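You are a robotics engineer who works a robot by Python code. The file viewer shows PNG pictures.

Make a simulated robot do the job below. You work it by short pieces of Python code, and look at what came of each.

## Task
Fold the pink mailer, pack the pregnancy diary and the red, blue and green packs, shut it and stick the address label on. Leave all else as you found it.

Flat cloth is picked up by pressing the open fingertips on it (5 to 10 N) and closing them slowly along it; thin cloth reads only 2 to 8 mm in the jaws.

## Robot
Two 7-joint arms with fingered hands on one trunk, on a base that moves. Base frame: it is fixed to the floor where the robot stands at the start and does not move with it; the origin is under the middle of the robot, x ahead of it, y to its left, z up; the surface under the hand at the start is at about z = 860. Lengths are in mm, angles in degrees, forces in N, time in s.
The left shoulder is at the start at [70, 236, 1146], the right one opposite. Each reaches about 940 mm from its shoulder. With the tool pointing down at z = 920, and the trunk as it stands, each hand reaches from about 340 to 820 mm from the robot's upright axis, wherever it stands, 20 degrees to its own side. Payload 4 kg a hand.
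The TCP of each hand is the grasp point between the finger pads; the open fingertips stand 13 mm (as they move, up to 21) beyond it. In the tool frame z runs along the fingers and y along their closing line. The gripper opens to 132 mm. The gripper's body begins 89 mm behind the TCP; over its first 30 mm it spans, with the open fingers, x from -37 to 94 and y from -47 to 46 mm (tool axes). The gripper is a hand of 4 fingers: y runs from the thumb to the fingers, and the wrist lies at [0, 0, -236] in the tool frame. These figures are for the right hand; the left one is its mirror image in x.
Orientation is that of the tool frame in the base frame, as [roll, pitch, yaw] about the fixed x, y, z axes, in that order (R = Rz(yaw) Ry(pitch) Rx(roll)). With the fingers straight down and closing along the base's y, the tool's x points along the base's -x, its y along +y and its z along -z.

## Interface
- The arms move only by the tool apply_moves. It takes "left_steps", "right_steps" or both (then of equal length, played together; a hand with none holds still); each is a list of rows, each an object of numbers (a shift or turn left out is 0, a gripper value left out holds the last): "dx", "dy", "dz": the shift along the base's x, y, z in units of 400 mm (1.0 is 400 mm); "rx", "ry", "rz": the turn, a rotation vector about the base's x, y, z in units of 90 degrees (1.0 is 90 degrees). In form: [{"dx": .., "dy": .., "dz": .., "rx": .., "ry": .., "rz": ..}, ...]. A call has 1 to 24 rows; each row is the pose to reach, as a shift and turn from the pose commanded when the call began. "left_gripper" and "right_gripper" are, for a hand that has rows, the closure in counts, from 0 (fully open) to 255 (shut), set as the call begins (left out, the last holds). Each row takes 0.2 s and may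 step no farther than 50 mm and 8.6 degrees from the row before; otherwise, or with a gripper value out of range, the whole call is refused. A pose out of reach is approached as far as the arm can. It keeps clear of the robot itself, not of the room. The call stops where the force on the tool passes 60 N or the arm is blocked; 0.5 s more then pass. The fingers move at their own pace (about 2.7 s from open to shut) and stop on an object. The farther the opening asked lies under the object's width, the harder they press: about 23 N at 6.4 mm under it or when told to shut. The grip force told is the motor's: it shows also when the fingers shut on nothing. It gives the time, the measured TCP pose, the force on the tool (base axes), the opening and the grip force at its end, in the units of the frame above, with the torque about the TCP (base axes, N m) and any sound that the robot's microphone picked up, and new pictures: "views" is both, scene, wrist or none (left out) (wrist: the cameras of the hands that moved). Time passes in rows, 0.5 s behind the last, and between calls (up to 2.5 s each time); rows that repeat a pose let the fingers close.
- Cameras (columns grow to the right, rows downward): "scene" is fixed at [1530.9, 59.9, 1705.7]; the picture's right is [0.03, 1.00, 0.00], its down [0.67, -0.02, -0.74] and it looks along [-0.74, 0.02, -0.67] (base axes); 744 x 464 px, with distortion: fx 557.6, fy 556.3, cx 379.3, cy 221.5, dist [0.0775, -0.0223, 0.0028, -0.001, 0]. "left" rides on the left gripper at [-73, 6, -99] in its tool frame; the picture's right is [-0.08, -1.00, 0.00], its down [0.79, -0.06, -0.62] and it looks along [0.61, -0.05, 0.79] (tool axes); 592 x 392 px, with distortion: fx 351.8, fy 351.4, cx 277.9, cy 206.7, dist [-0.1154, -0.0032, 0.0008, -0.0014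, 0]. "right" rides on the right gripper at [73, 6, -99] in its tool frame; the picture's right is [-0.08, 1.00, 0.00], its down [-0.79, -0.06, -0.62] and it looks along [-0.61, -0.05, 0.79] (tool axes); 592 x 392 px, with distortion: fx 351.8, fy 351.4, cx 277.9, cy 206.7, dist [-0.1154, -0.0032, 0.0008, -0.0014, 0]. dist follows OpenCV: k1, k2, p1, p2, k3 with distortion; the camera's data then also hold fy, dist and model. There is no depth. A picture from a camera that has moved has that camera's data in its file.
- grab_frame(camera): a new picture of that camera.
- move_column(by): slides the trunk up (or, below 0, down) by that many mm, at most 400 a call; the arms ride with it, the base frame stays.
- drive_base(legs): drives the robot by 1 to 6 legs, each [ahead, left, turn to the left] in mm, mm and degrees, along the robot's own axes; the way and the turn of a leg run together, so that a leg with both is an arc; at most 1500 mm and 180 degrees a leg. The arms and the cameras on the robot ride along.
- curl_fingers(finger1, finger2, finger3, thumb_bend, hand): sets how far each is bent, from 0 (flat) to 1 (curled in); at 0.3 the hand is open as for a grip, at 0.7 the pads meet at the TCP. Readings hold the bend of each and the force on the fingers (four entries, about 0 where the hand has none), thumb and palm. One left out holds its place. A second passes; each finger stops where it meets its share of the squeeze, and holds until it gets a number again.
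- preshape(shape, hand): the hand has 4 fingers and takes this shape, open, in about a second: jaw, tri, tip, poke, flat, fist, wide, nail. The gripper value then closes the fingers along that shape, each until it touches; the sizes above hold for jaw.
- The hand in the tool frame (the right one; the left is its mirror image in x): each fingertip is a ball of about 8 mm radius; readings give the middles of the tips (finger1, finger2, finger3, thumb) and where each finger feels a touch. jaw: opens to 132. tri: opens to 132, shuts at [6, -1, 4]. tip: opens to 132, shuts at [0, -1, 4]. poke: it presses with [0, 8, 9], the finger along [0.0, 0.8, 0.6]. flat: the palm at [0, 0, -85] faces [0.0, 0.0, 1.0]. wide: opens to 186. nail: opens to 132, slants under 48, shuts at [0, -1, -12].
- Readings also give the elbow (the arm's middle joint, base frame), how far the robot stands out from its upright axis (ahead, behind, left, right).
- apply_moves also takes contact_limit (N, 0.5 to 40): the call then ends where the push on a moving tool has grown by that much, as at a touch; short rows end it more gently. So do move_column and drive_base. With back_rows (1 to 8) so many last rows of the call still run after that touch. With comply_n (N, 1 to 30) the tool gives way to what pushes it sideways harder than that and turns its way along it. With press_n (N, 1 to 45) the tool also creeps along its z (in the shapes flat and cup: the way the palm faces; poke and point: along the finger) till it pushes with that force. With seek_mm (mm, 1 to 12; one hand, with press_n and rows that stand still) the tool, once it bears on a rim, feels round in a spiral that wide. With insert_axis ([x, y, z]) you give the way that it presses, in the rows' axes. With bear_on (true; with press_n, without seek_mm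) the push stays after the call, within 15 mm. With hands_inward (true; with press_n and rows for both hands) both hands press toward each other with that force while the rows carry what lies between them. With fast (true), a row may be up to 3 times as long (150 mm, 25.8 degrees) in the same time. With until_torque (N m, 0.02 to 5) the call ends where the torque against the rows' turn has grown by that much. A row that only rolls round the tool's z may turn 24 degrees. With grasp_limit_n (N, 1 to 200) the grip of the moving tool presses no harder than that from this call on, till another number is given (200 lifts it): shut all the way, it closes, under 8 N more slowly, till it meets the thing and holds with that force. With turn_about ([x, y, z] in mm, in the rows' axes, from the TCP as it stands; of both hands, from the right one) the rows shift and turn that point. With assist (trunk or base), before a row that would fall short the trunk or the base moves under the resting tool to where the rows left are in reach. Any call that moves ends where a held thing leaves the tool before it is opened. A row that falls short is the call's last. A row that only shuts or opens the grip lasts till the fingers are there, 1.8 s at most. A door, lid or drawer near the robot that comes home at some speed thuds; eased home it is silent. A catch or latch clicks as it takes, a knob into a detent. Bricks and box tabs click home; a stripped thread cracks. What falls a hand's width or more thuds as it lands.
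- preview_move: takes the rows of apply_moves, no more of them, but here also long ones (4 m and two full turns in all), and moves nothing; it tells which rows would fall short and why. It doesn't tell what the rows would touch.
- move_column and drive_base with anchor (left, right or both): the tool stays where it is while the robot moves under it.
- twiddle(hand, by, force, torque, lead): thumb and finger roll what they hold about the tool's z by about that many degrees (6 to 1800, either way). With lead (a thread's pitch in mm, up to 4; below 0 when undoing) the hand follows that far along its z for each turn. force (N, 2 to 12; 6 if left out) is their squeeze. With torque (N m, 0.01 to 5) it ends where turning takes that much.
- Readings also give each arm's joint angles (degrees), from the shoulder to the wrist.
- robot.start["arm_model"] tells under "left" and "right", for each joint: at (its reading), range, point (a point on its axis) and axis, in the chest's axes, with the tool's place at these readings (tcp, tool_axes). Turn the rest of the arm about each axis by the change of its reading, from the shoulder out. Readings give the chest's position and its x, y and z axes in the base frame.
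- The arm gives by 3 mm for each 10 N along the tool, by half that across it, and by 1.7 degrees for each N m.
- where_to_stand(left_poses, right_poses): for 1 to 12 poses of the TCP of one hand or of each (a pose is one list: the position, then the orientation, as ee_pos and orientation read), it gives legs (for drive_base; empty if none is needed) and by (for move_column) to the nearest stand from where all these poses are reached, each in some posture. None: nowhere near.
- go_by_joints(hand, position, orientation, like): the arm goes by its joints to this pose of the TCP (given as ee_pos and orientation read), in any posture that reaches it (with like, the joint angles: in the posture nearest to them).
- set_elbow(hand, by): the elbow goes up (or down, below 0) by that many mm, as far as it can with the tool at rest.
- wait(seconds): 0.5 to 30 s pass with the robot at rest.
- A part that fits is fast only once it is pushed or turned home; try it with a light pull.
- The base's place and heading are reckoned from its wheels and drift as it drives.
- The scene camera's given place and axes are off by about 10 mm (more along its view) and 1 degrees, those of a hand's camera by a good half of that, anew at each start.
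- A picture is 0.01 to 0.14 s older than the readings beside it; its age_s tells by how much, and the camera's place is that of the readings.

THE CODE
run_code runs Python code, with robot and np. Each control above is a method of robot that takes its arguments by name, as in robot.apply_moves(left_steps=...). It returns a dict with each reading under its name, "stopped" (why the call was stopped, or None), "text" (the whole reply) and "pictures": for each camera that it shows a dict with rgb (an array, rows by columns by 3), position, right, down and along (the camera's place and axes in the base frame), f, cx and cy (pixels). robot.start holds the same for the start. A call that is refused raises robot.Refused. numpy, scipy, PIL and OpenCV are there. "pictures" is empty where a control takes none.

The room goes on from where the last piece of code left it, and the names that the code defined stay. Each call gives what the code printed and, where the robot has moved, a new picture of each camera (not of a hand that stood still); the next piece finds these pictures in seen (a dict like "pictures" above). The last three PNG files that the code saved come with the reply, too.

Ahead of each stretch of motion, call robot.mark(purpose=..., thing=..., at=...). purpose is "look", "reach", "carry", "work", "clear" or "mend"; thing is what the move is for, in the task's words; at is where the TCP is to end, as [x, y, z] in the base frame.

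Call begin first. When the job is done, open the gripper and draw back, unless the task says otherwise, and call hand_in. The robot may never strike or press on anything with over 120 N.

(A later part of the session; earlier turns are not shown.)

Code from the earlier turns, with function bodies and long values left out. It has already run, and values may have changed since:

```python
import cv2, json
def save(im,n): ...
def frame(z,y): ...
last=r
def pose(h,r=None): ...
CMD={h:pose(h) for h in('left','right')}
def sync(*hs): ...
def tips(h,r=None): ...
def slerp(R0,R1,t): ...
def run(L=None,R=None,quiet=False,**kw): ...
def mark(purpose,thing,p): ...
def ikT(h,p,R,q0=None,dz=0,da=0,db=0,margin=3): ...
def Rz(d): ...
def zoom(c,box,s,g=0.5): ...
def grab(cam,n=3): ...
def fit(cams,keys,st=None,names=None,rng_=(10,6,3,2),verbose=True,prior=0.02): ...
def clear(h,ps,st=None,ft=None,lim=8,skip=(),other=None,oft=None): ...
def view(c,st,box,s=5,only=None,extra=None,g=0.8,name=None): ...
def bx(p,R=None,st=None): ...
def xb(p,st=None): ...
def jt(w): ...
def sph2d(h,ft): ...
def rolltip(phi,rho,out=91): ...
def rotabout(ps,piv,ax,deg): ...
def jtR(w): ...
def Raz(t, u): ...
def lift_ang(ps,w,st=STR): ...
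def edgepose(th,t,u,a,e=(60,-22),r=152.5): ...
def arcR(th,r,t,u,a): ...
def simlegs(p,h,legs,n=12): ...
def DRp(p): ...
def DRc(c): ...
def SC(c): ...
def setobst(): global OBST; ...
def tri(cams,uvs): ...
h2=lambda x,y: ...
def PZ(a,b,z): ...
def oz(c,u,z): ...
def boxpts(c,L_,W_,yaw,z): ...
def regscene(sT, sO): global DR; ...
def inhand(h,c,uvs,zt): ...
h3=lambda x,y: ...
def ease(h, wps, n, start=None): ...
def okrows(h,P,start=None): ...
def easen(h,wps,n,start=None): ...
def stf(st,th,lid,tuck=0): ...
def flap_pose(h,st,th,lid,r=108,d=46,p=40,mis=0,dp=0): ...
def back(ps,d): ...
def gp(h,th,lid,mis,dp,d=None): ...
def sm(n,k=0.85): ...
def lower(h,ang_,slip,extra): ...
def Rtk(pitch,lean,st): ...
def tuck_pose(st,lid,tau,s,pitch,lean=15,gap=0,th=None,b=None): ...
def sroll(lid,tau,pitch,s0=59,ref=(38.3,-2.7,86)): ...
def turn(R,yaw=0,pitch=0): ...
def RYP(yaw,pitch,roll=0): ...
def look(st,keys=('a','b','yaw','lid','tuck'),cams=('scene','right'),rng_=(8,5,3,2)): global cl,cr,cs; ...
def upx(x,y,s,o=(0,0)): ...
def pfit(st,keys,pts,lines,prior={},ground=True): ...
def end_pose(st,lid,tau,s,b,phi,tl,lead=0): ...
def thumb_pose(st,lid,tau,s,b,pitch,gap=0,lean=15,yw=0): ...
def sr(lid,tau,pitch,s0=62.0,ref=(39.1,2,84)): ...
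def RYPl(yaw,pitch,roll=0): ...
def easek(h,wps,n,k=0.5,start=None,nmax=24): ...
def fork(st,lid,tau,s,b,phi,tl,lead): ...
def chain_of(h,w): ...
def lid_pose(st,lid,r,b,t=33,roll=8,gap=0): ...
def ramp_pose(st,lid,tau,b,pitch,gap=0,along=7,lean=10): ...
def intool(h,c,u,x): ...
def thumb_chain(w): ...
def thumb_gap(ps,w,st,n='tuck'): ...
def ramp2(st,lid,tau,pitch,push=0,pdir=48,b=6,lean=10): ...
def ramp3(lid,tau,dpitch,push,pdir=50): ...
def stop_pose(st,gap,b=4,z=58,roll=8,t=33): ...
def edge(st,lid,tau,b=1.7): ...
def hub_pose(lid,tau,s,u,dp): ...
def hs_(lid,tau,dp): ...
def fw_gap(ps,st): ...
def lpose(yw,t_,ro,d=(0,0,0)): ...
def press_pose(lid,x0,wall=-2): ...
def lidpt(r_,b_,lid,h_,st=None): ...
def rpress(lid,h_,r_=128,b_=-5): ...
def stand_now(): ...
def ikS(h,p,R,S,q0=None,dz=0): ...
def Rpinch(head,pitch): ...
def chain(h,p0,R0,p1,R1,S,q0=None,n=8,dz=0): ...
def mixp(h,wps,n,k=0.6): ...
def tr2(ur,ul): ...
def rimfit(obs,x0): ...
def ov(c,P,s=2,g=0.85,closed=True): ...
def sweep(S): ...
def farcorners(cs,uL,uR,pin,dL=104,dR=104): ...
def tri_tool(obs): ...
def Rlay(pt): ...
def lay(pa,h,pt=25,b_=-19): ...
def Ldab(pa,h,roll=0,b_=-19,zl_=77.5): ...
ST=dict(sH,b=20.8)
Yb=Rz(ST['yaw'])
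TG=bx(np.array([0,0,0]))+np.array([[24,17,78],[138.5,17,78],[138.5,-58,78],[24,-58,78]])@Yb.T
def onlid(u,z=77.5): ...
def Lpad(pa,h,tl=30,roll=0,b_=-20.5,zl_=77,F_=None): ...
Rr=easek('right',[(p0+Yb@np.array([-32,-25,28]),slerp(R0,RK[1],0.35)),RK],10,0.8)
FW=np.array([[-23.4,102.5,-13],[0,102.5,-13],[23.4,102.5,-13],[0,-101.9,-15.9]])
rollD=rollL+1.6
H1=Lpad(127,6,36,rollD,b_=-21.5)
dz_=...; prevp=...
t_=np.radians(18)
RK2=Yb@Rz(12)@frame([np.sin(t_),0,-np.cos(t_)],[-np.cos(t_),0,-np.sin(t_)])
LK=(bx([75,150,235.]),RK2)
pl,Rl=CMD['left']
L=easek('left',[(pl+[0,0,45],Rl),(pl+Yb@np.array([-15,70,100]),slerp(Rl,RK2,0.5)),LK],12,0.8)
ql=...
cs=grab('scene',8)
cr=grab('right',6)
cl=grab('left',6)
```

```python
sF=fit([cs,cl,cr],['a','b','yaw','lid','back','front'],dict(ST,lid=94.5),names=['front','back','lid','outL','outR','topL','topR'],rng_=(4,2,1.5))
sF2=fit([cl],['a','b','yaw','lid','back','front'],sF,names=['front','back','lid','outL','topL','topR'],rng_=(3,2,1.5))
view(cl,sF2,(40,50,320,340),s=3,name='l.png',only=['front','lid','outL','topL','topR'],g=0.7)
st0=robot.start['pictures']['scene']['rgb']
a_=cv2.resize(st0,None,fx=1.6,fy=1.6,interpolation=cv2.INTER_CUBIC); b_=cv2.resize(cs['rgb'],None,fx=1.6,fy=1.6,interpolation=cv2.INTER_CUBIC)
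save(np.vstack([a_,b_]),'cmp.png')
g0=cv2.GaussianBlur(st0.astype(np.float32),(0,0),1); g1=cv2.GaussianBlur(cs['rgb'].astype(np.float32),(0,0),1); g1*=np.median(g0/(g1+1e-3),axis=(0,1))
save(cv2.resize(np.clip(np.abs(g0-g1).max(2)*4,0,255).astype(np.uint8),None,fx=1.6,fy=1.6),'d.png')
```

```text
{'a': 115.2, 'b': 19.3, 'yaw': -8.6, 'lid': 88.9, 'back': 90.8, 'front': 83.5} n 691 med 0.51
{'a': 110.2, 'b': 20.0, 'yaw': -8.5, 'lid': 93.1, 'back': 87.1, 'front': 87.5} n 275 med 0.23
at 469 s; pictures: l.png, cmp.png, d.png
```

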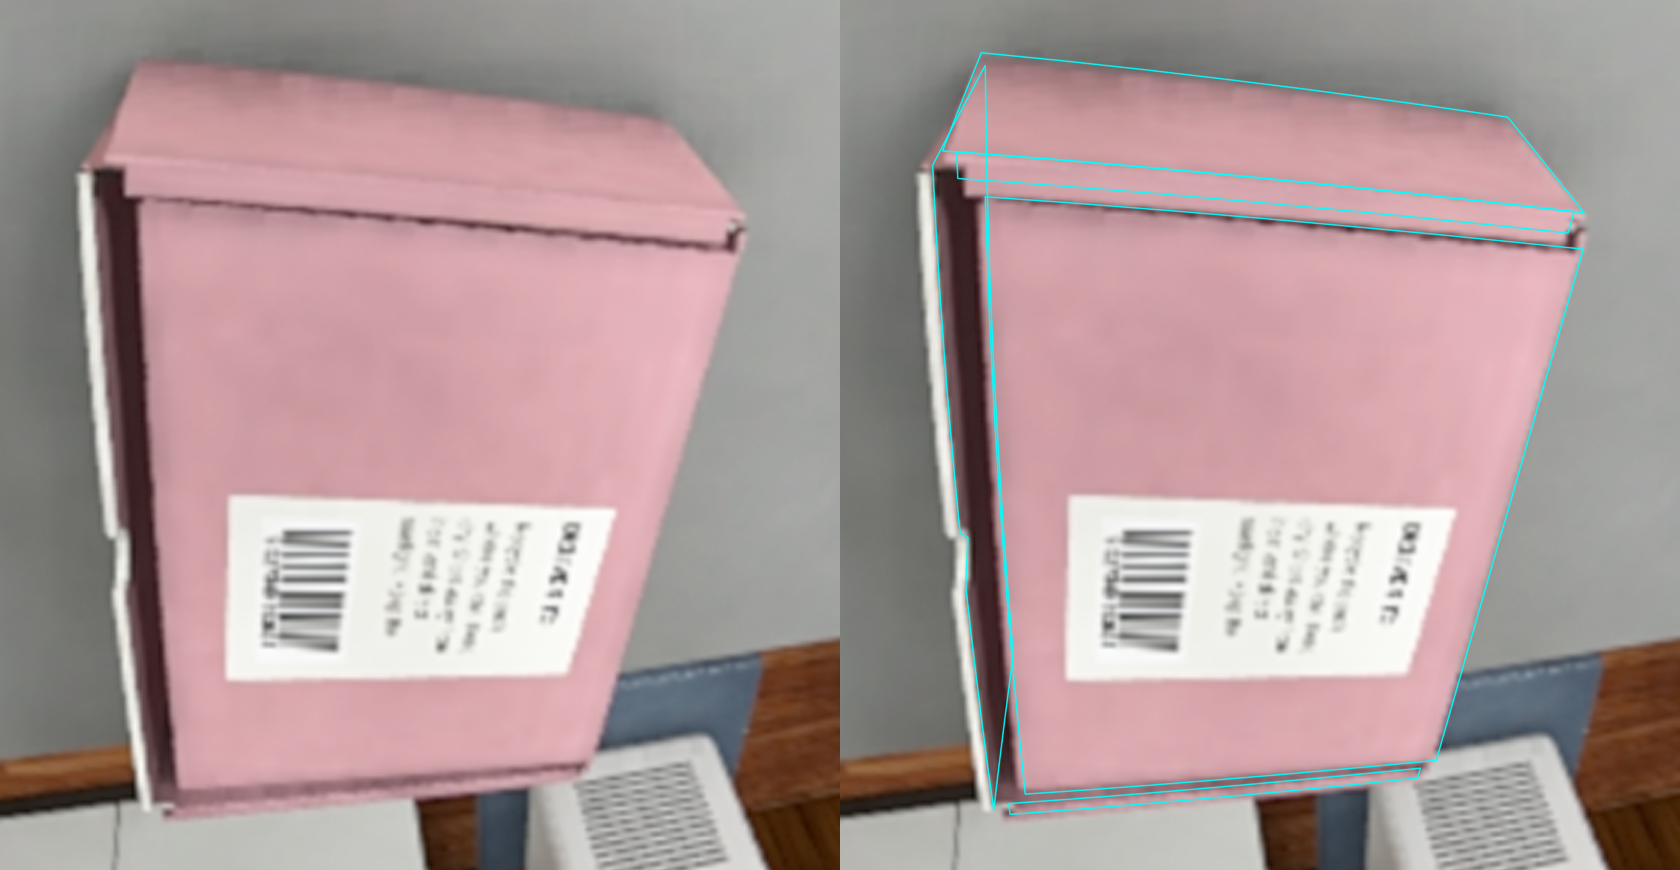

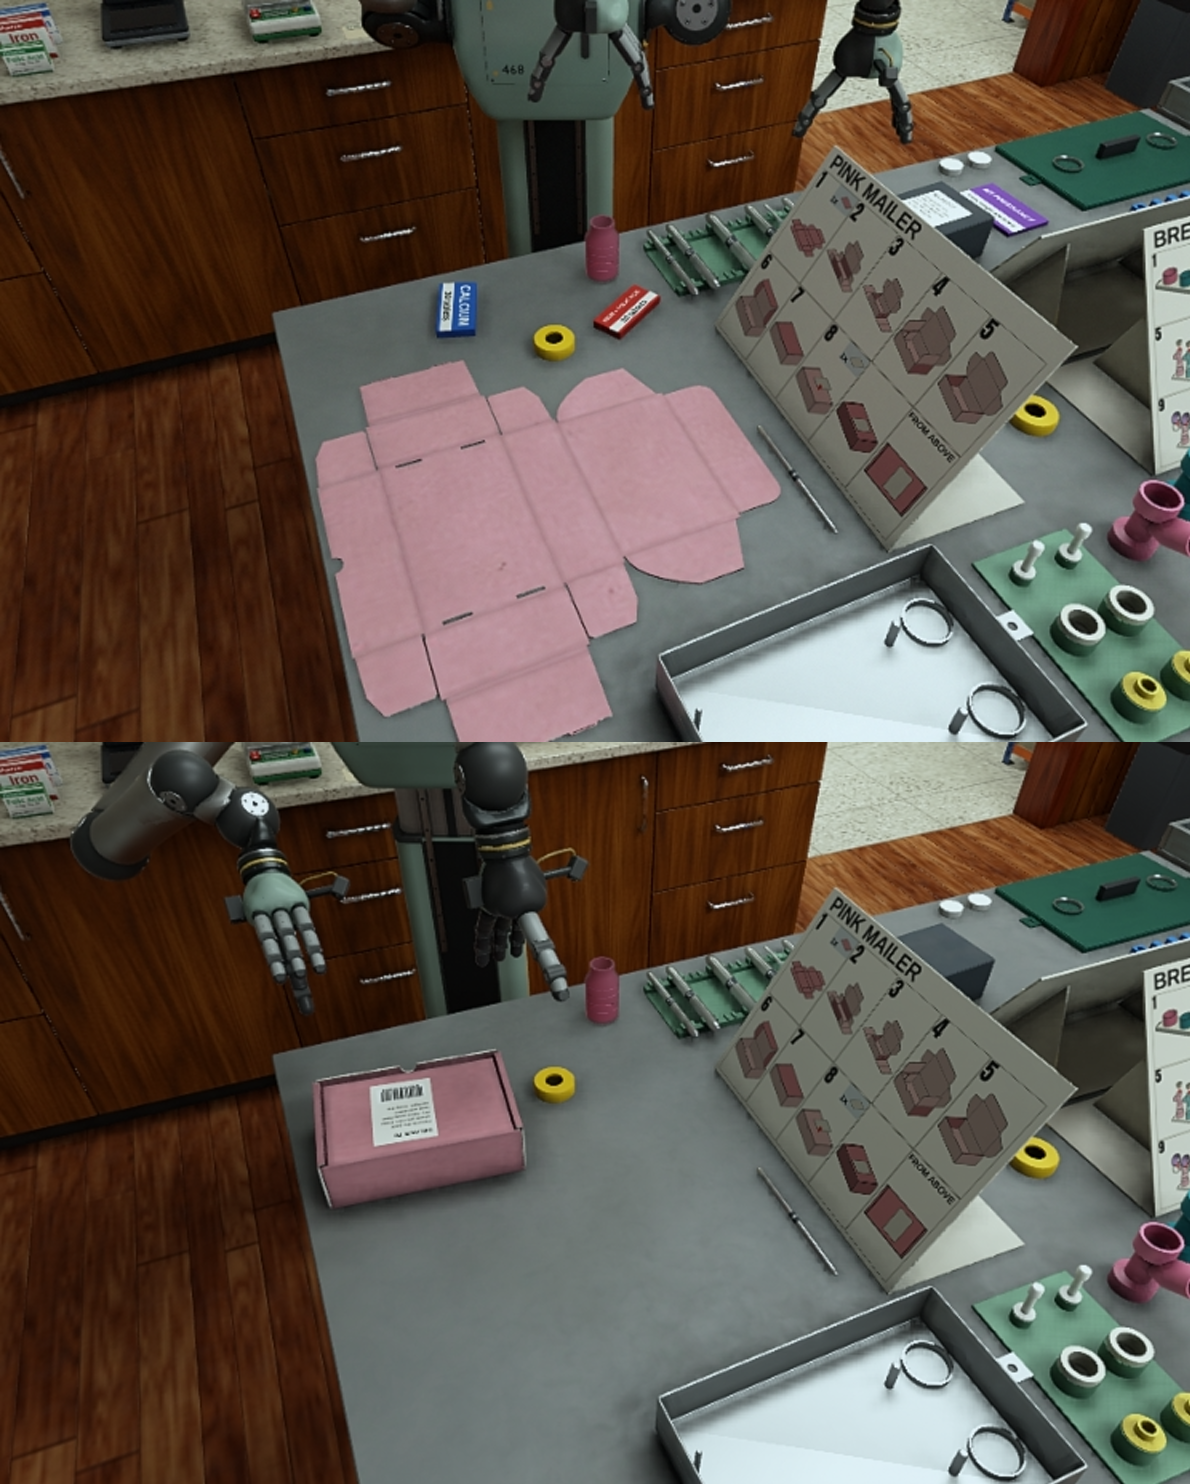

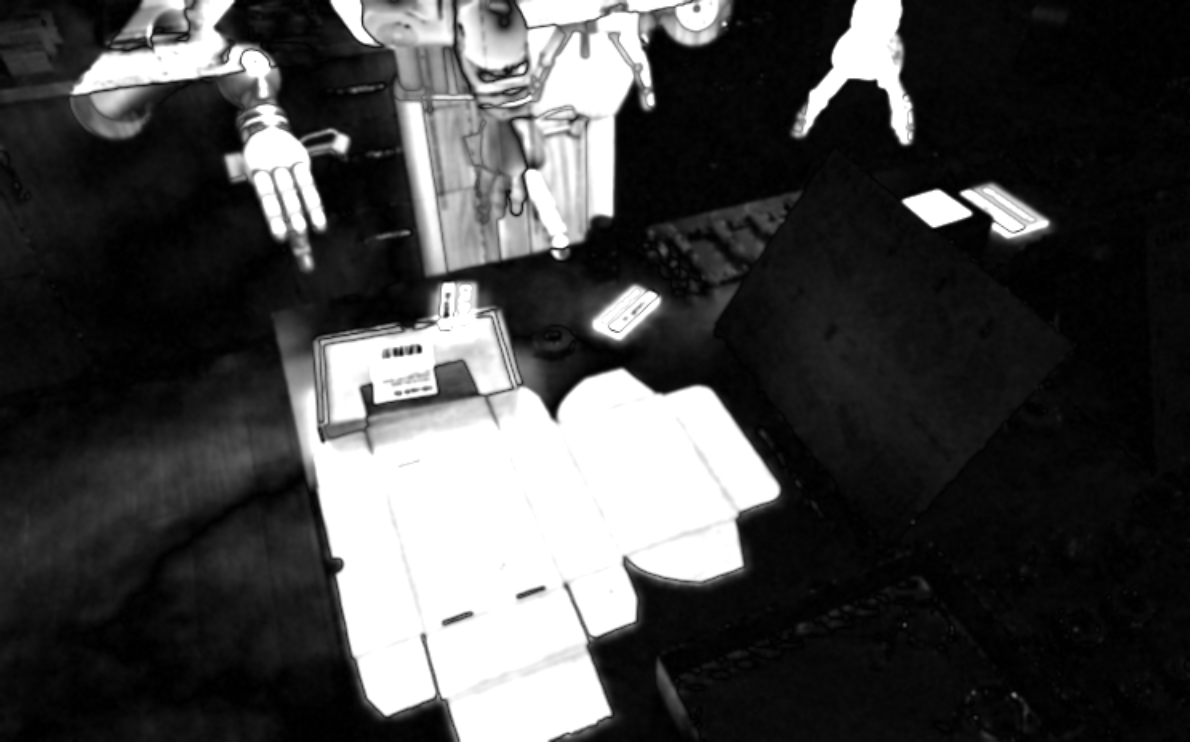

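Request:
hand_in()

```text
Handed in.
```

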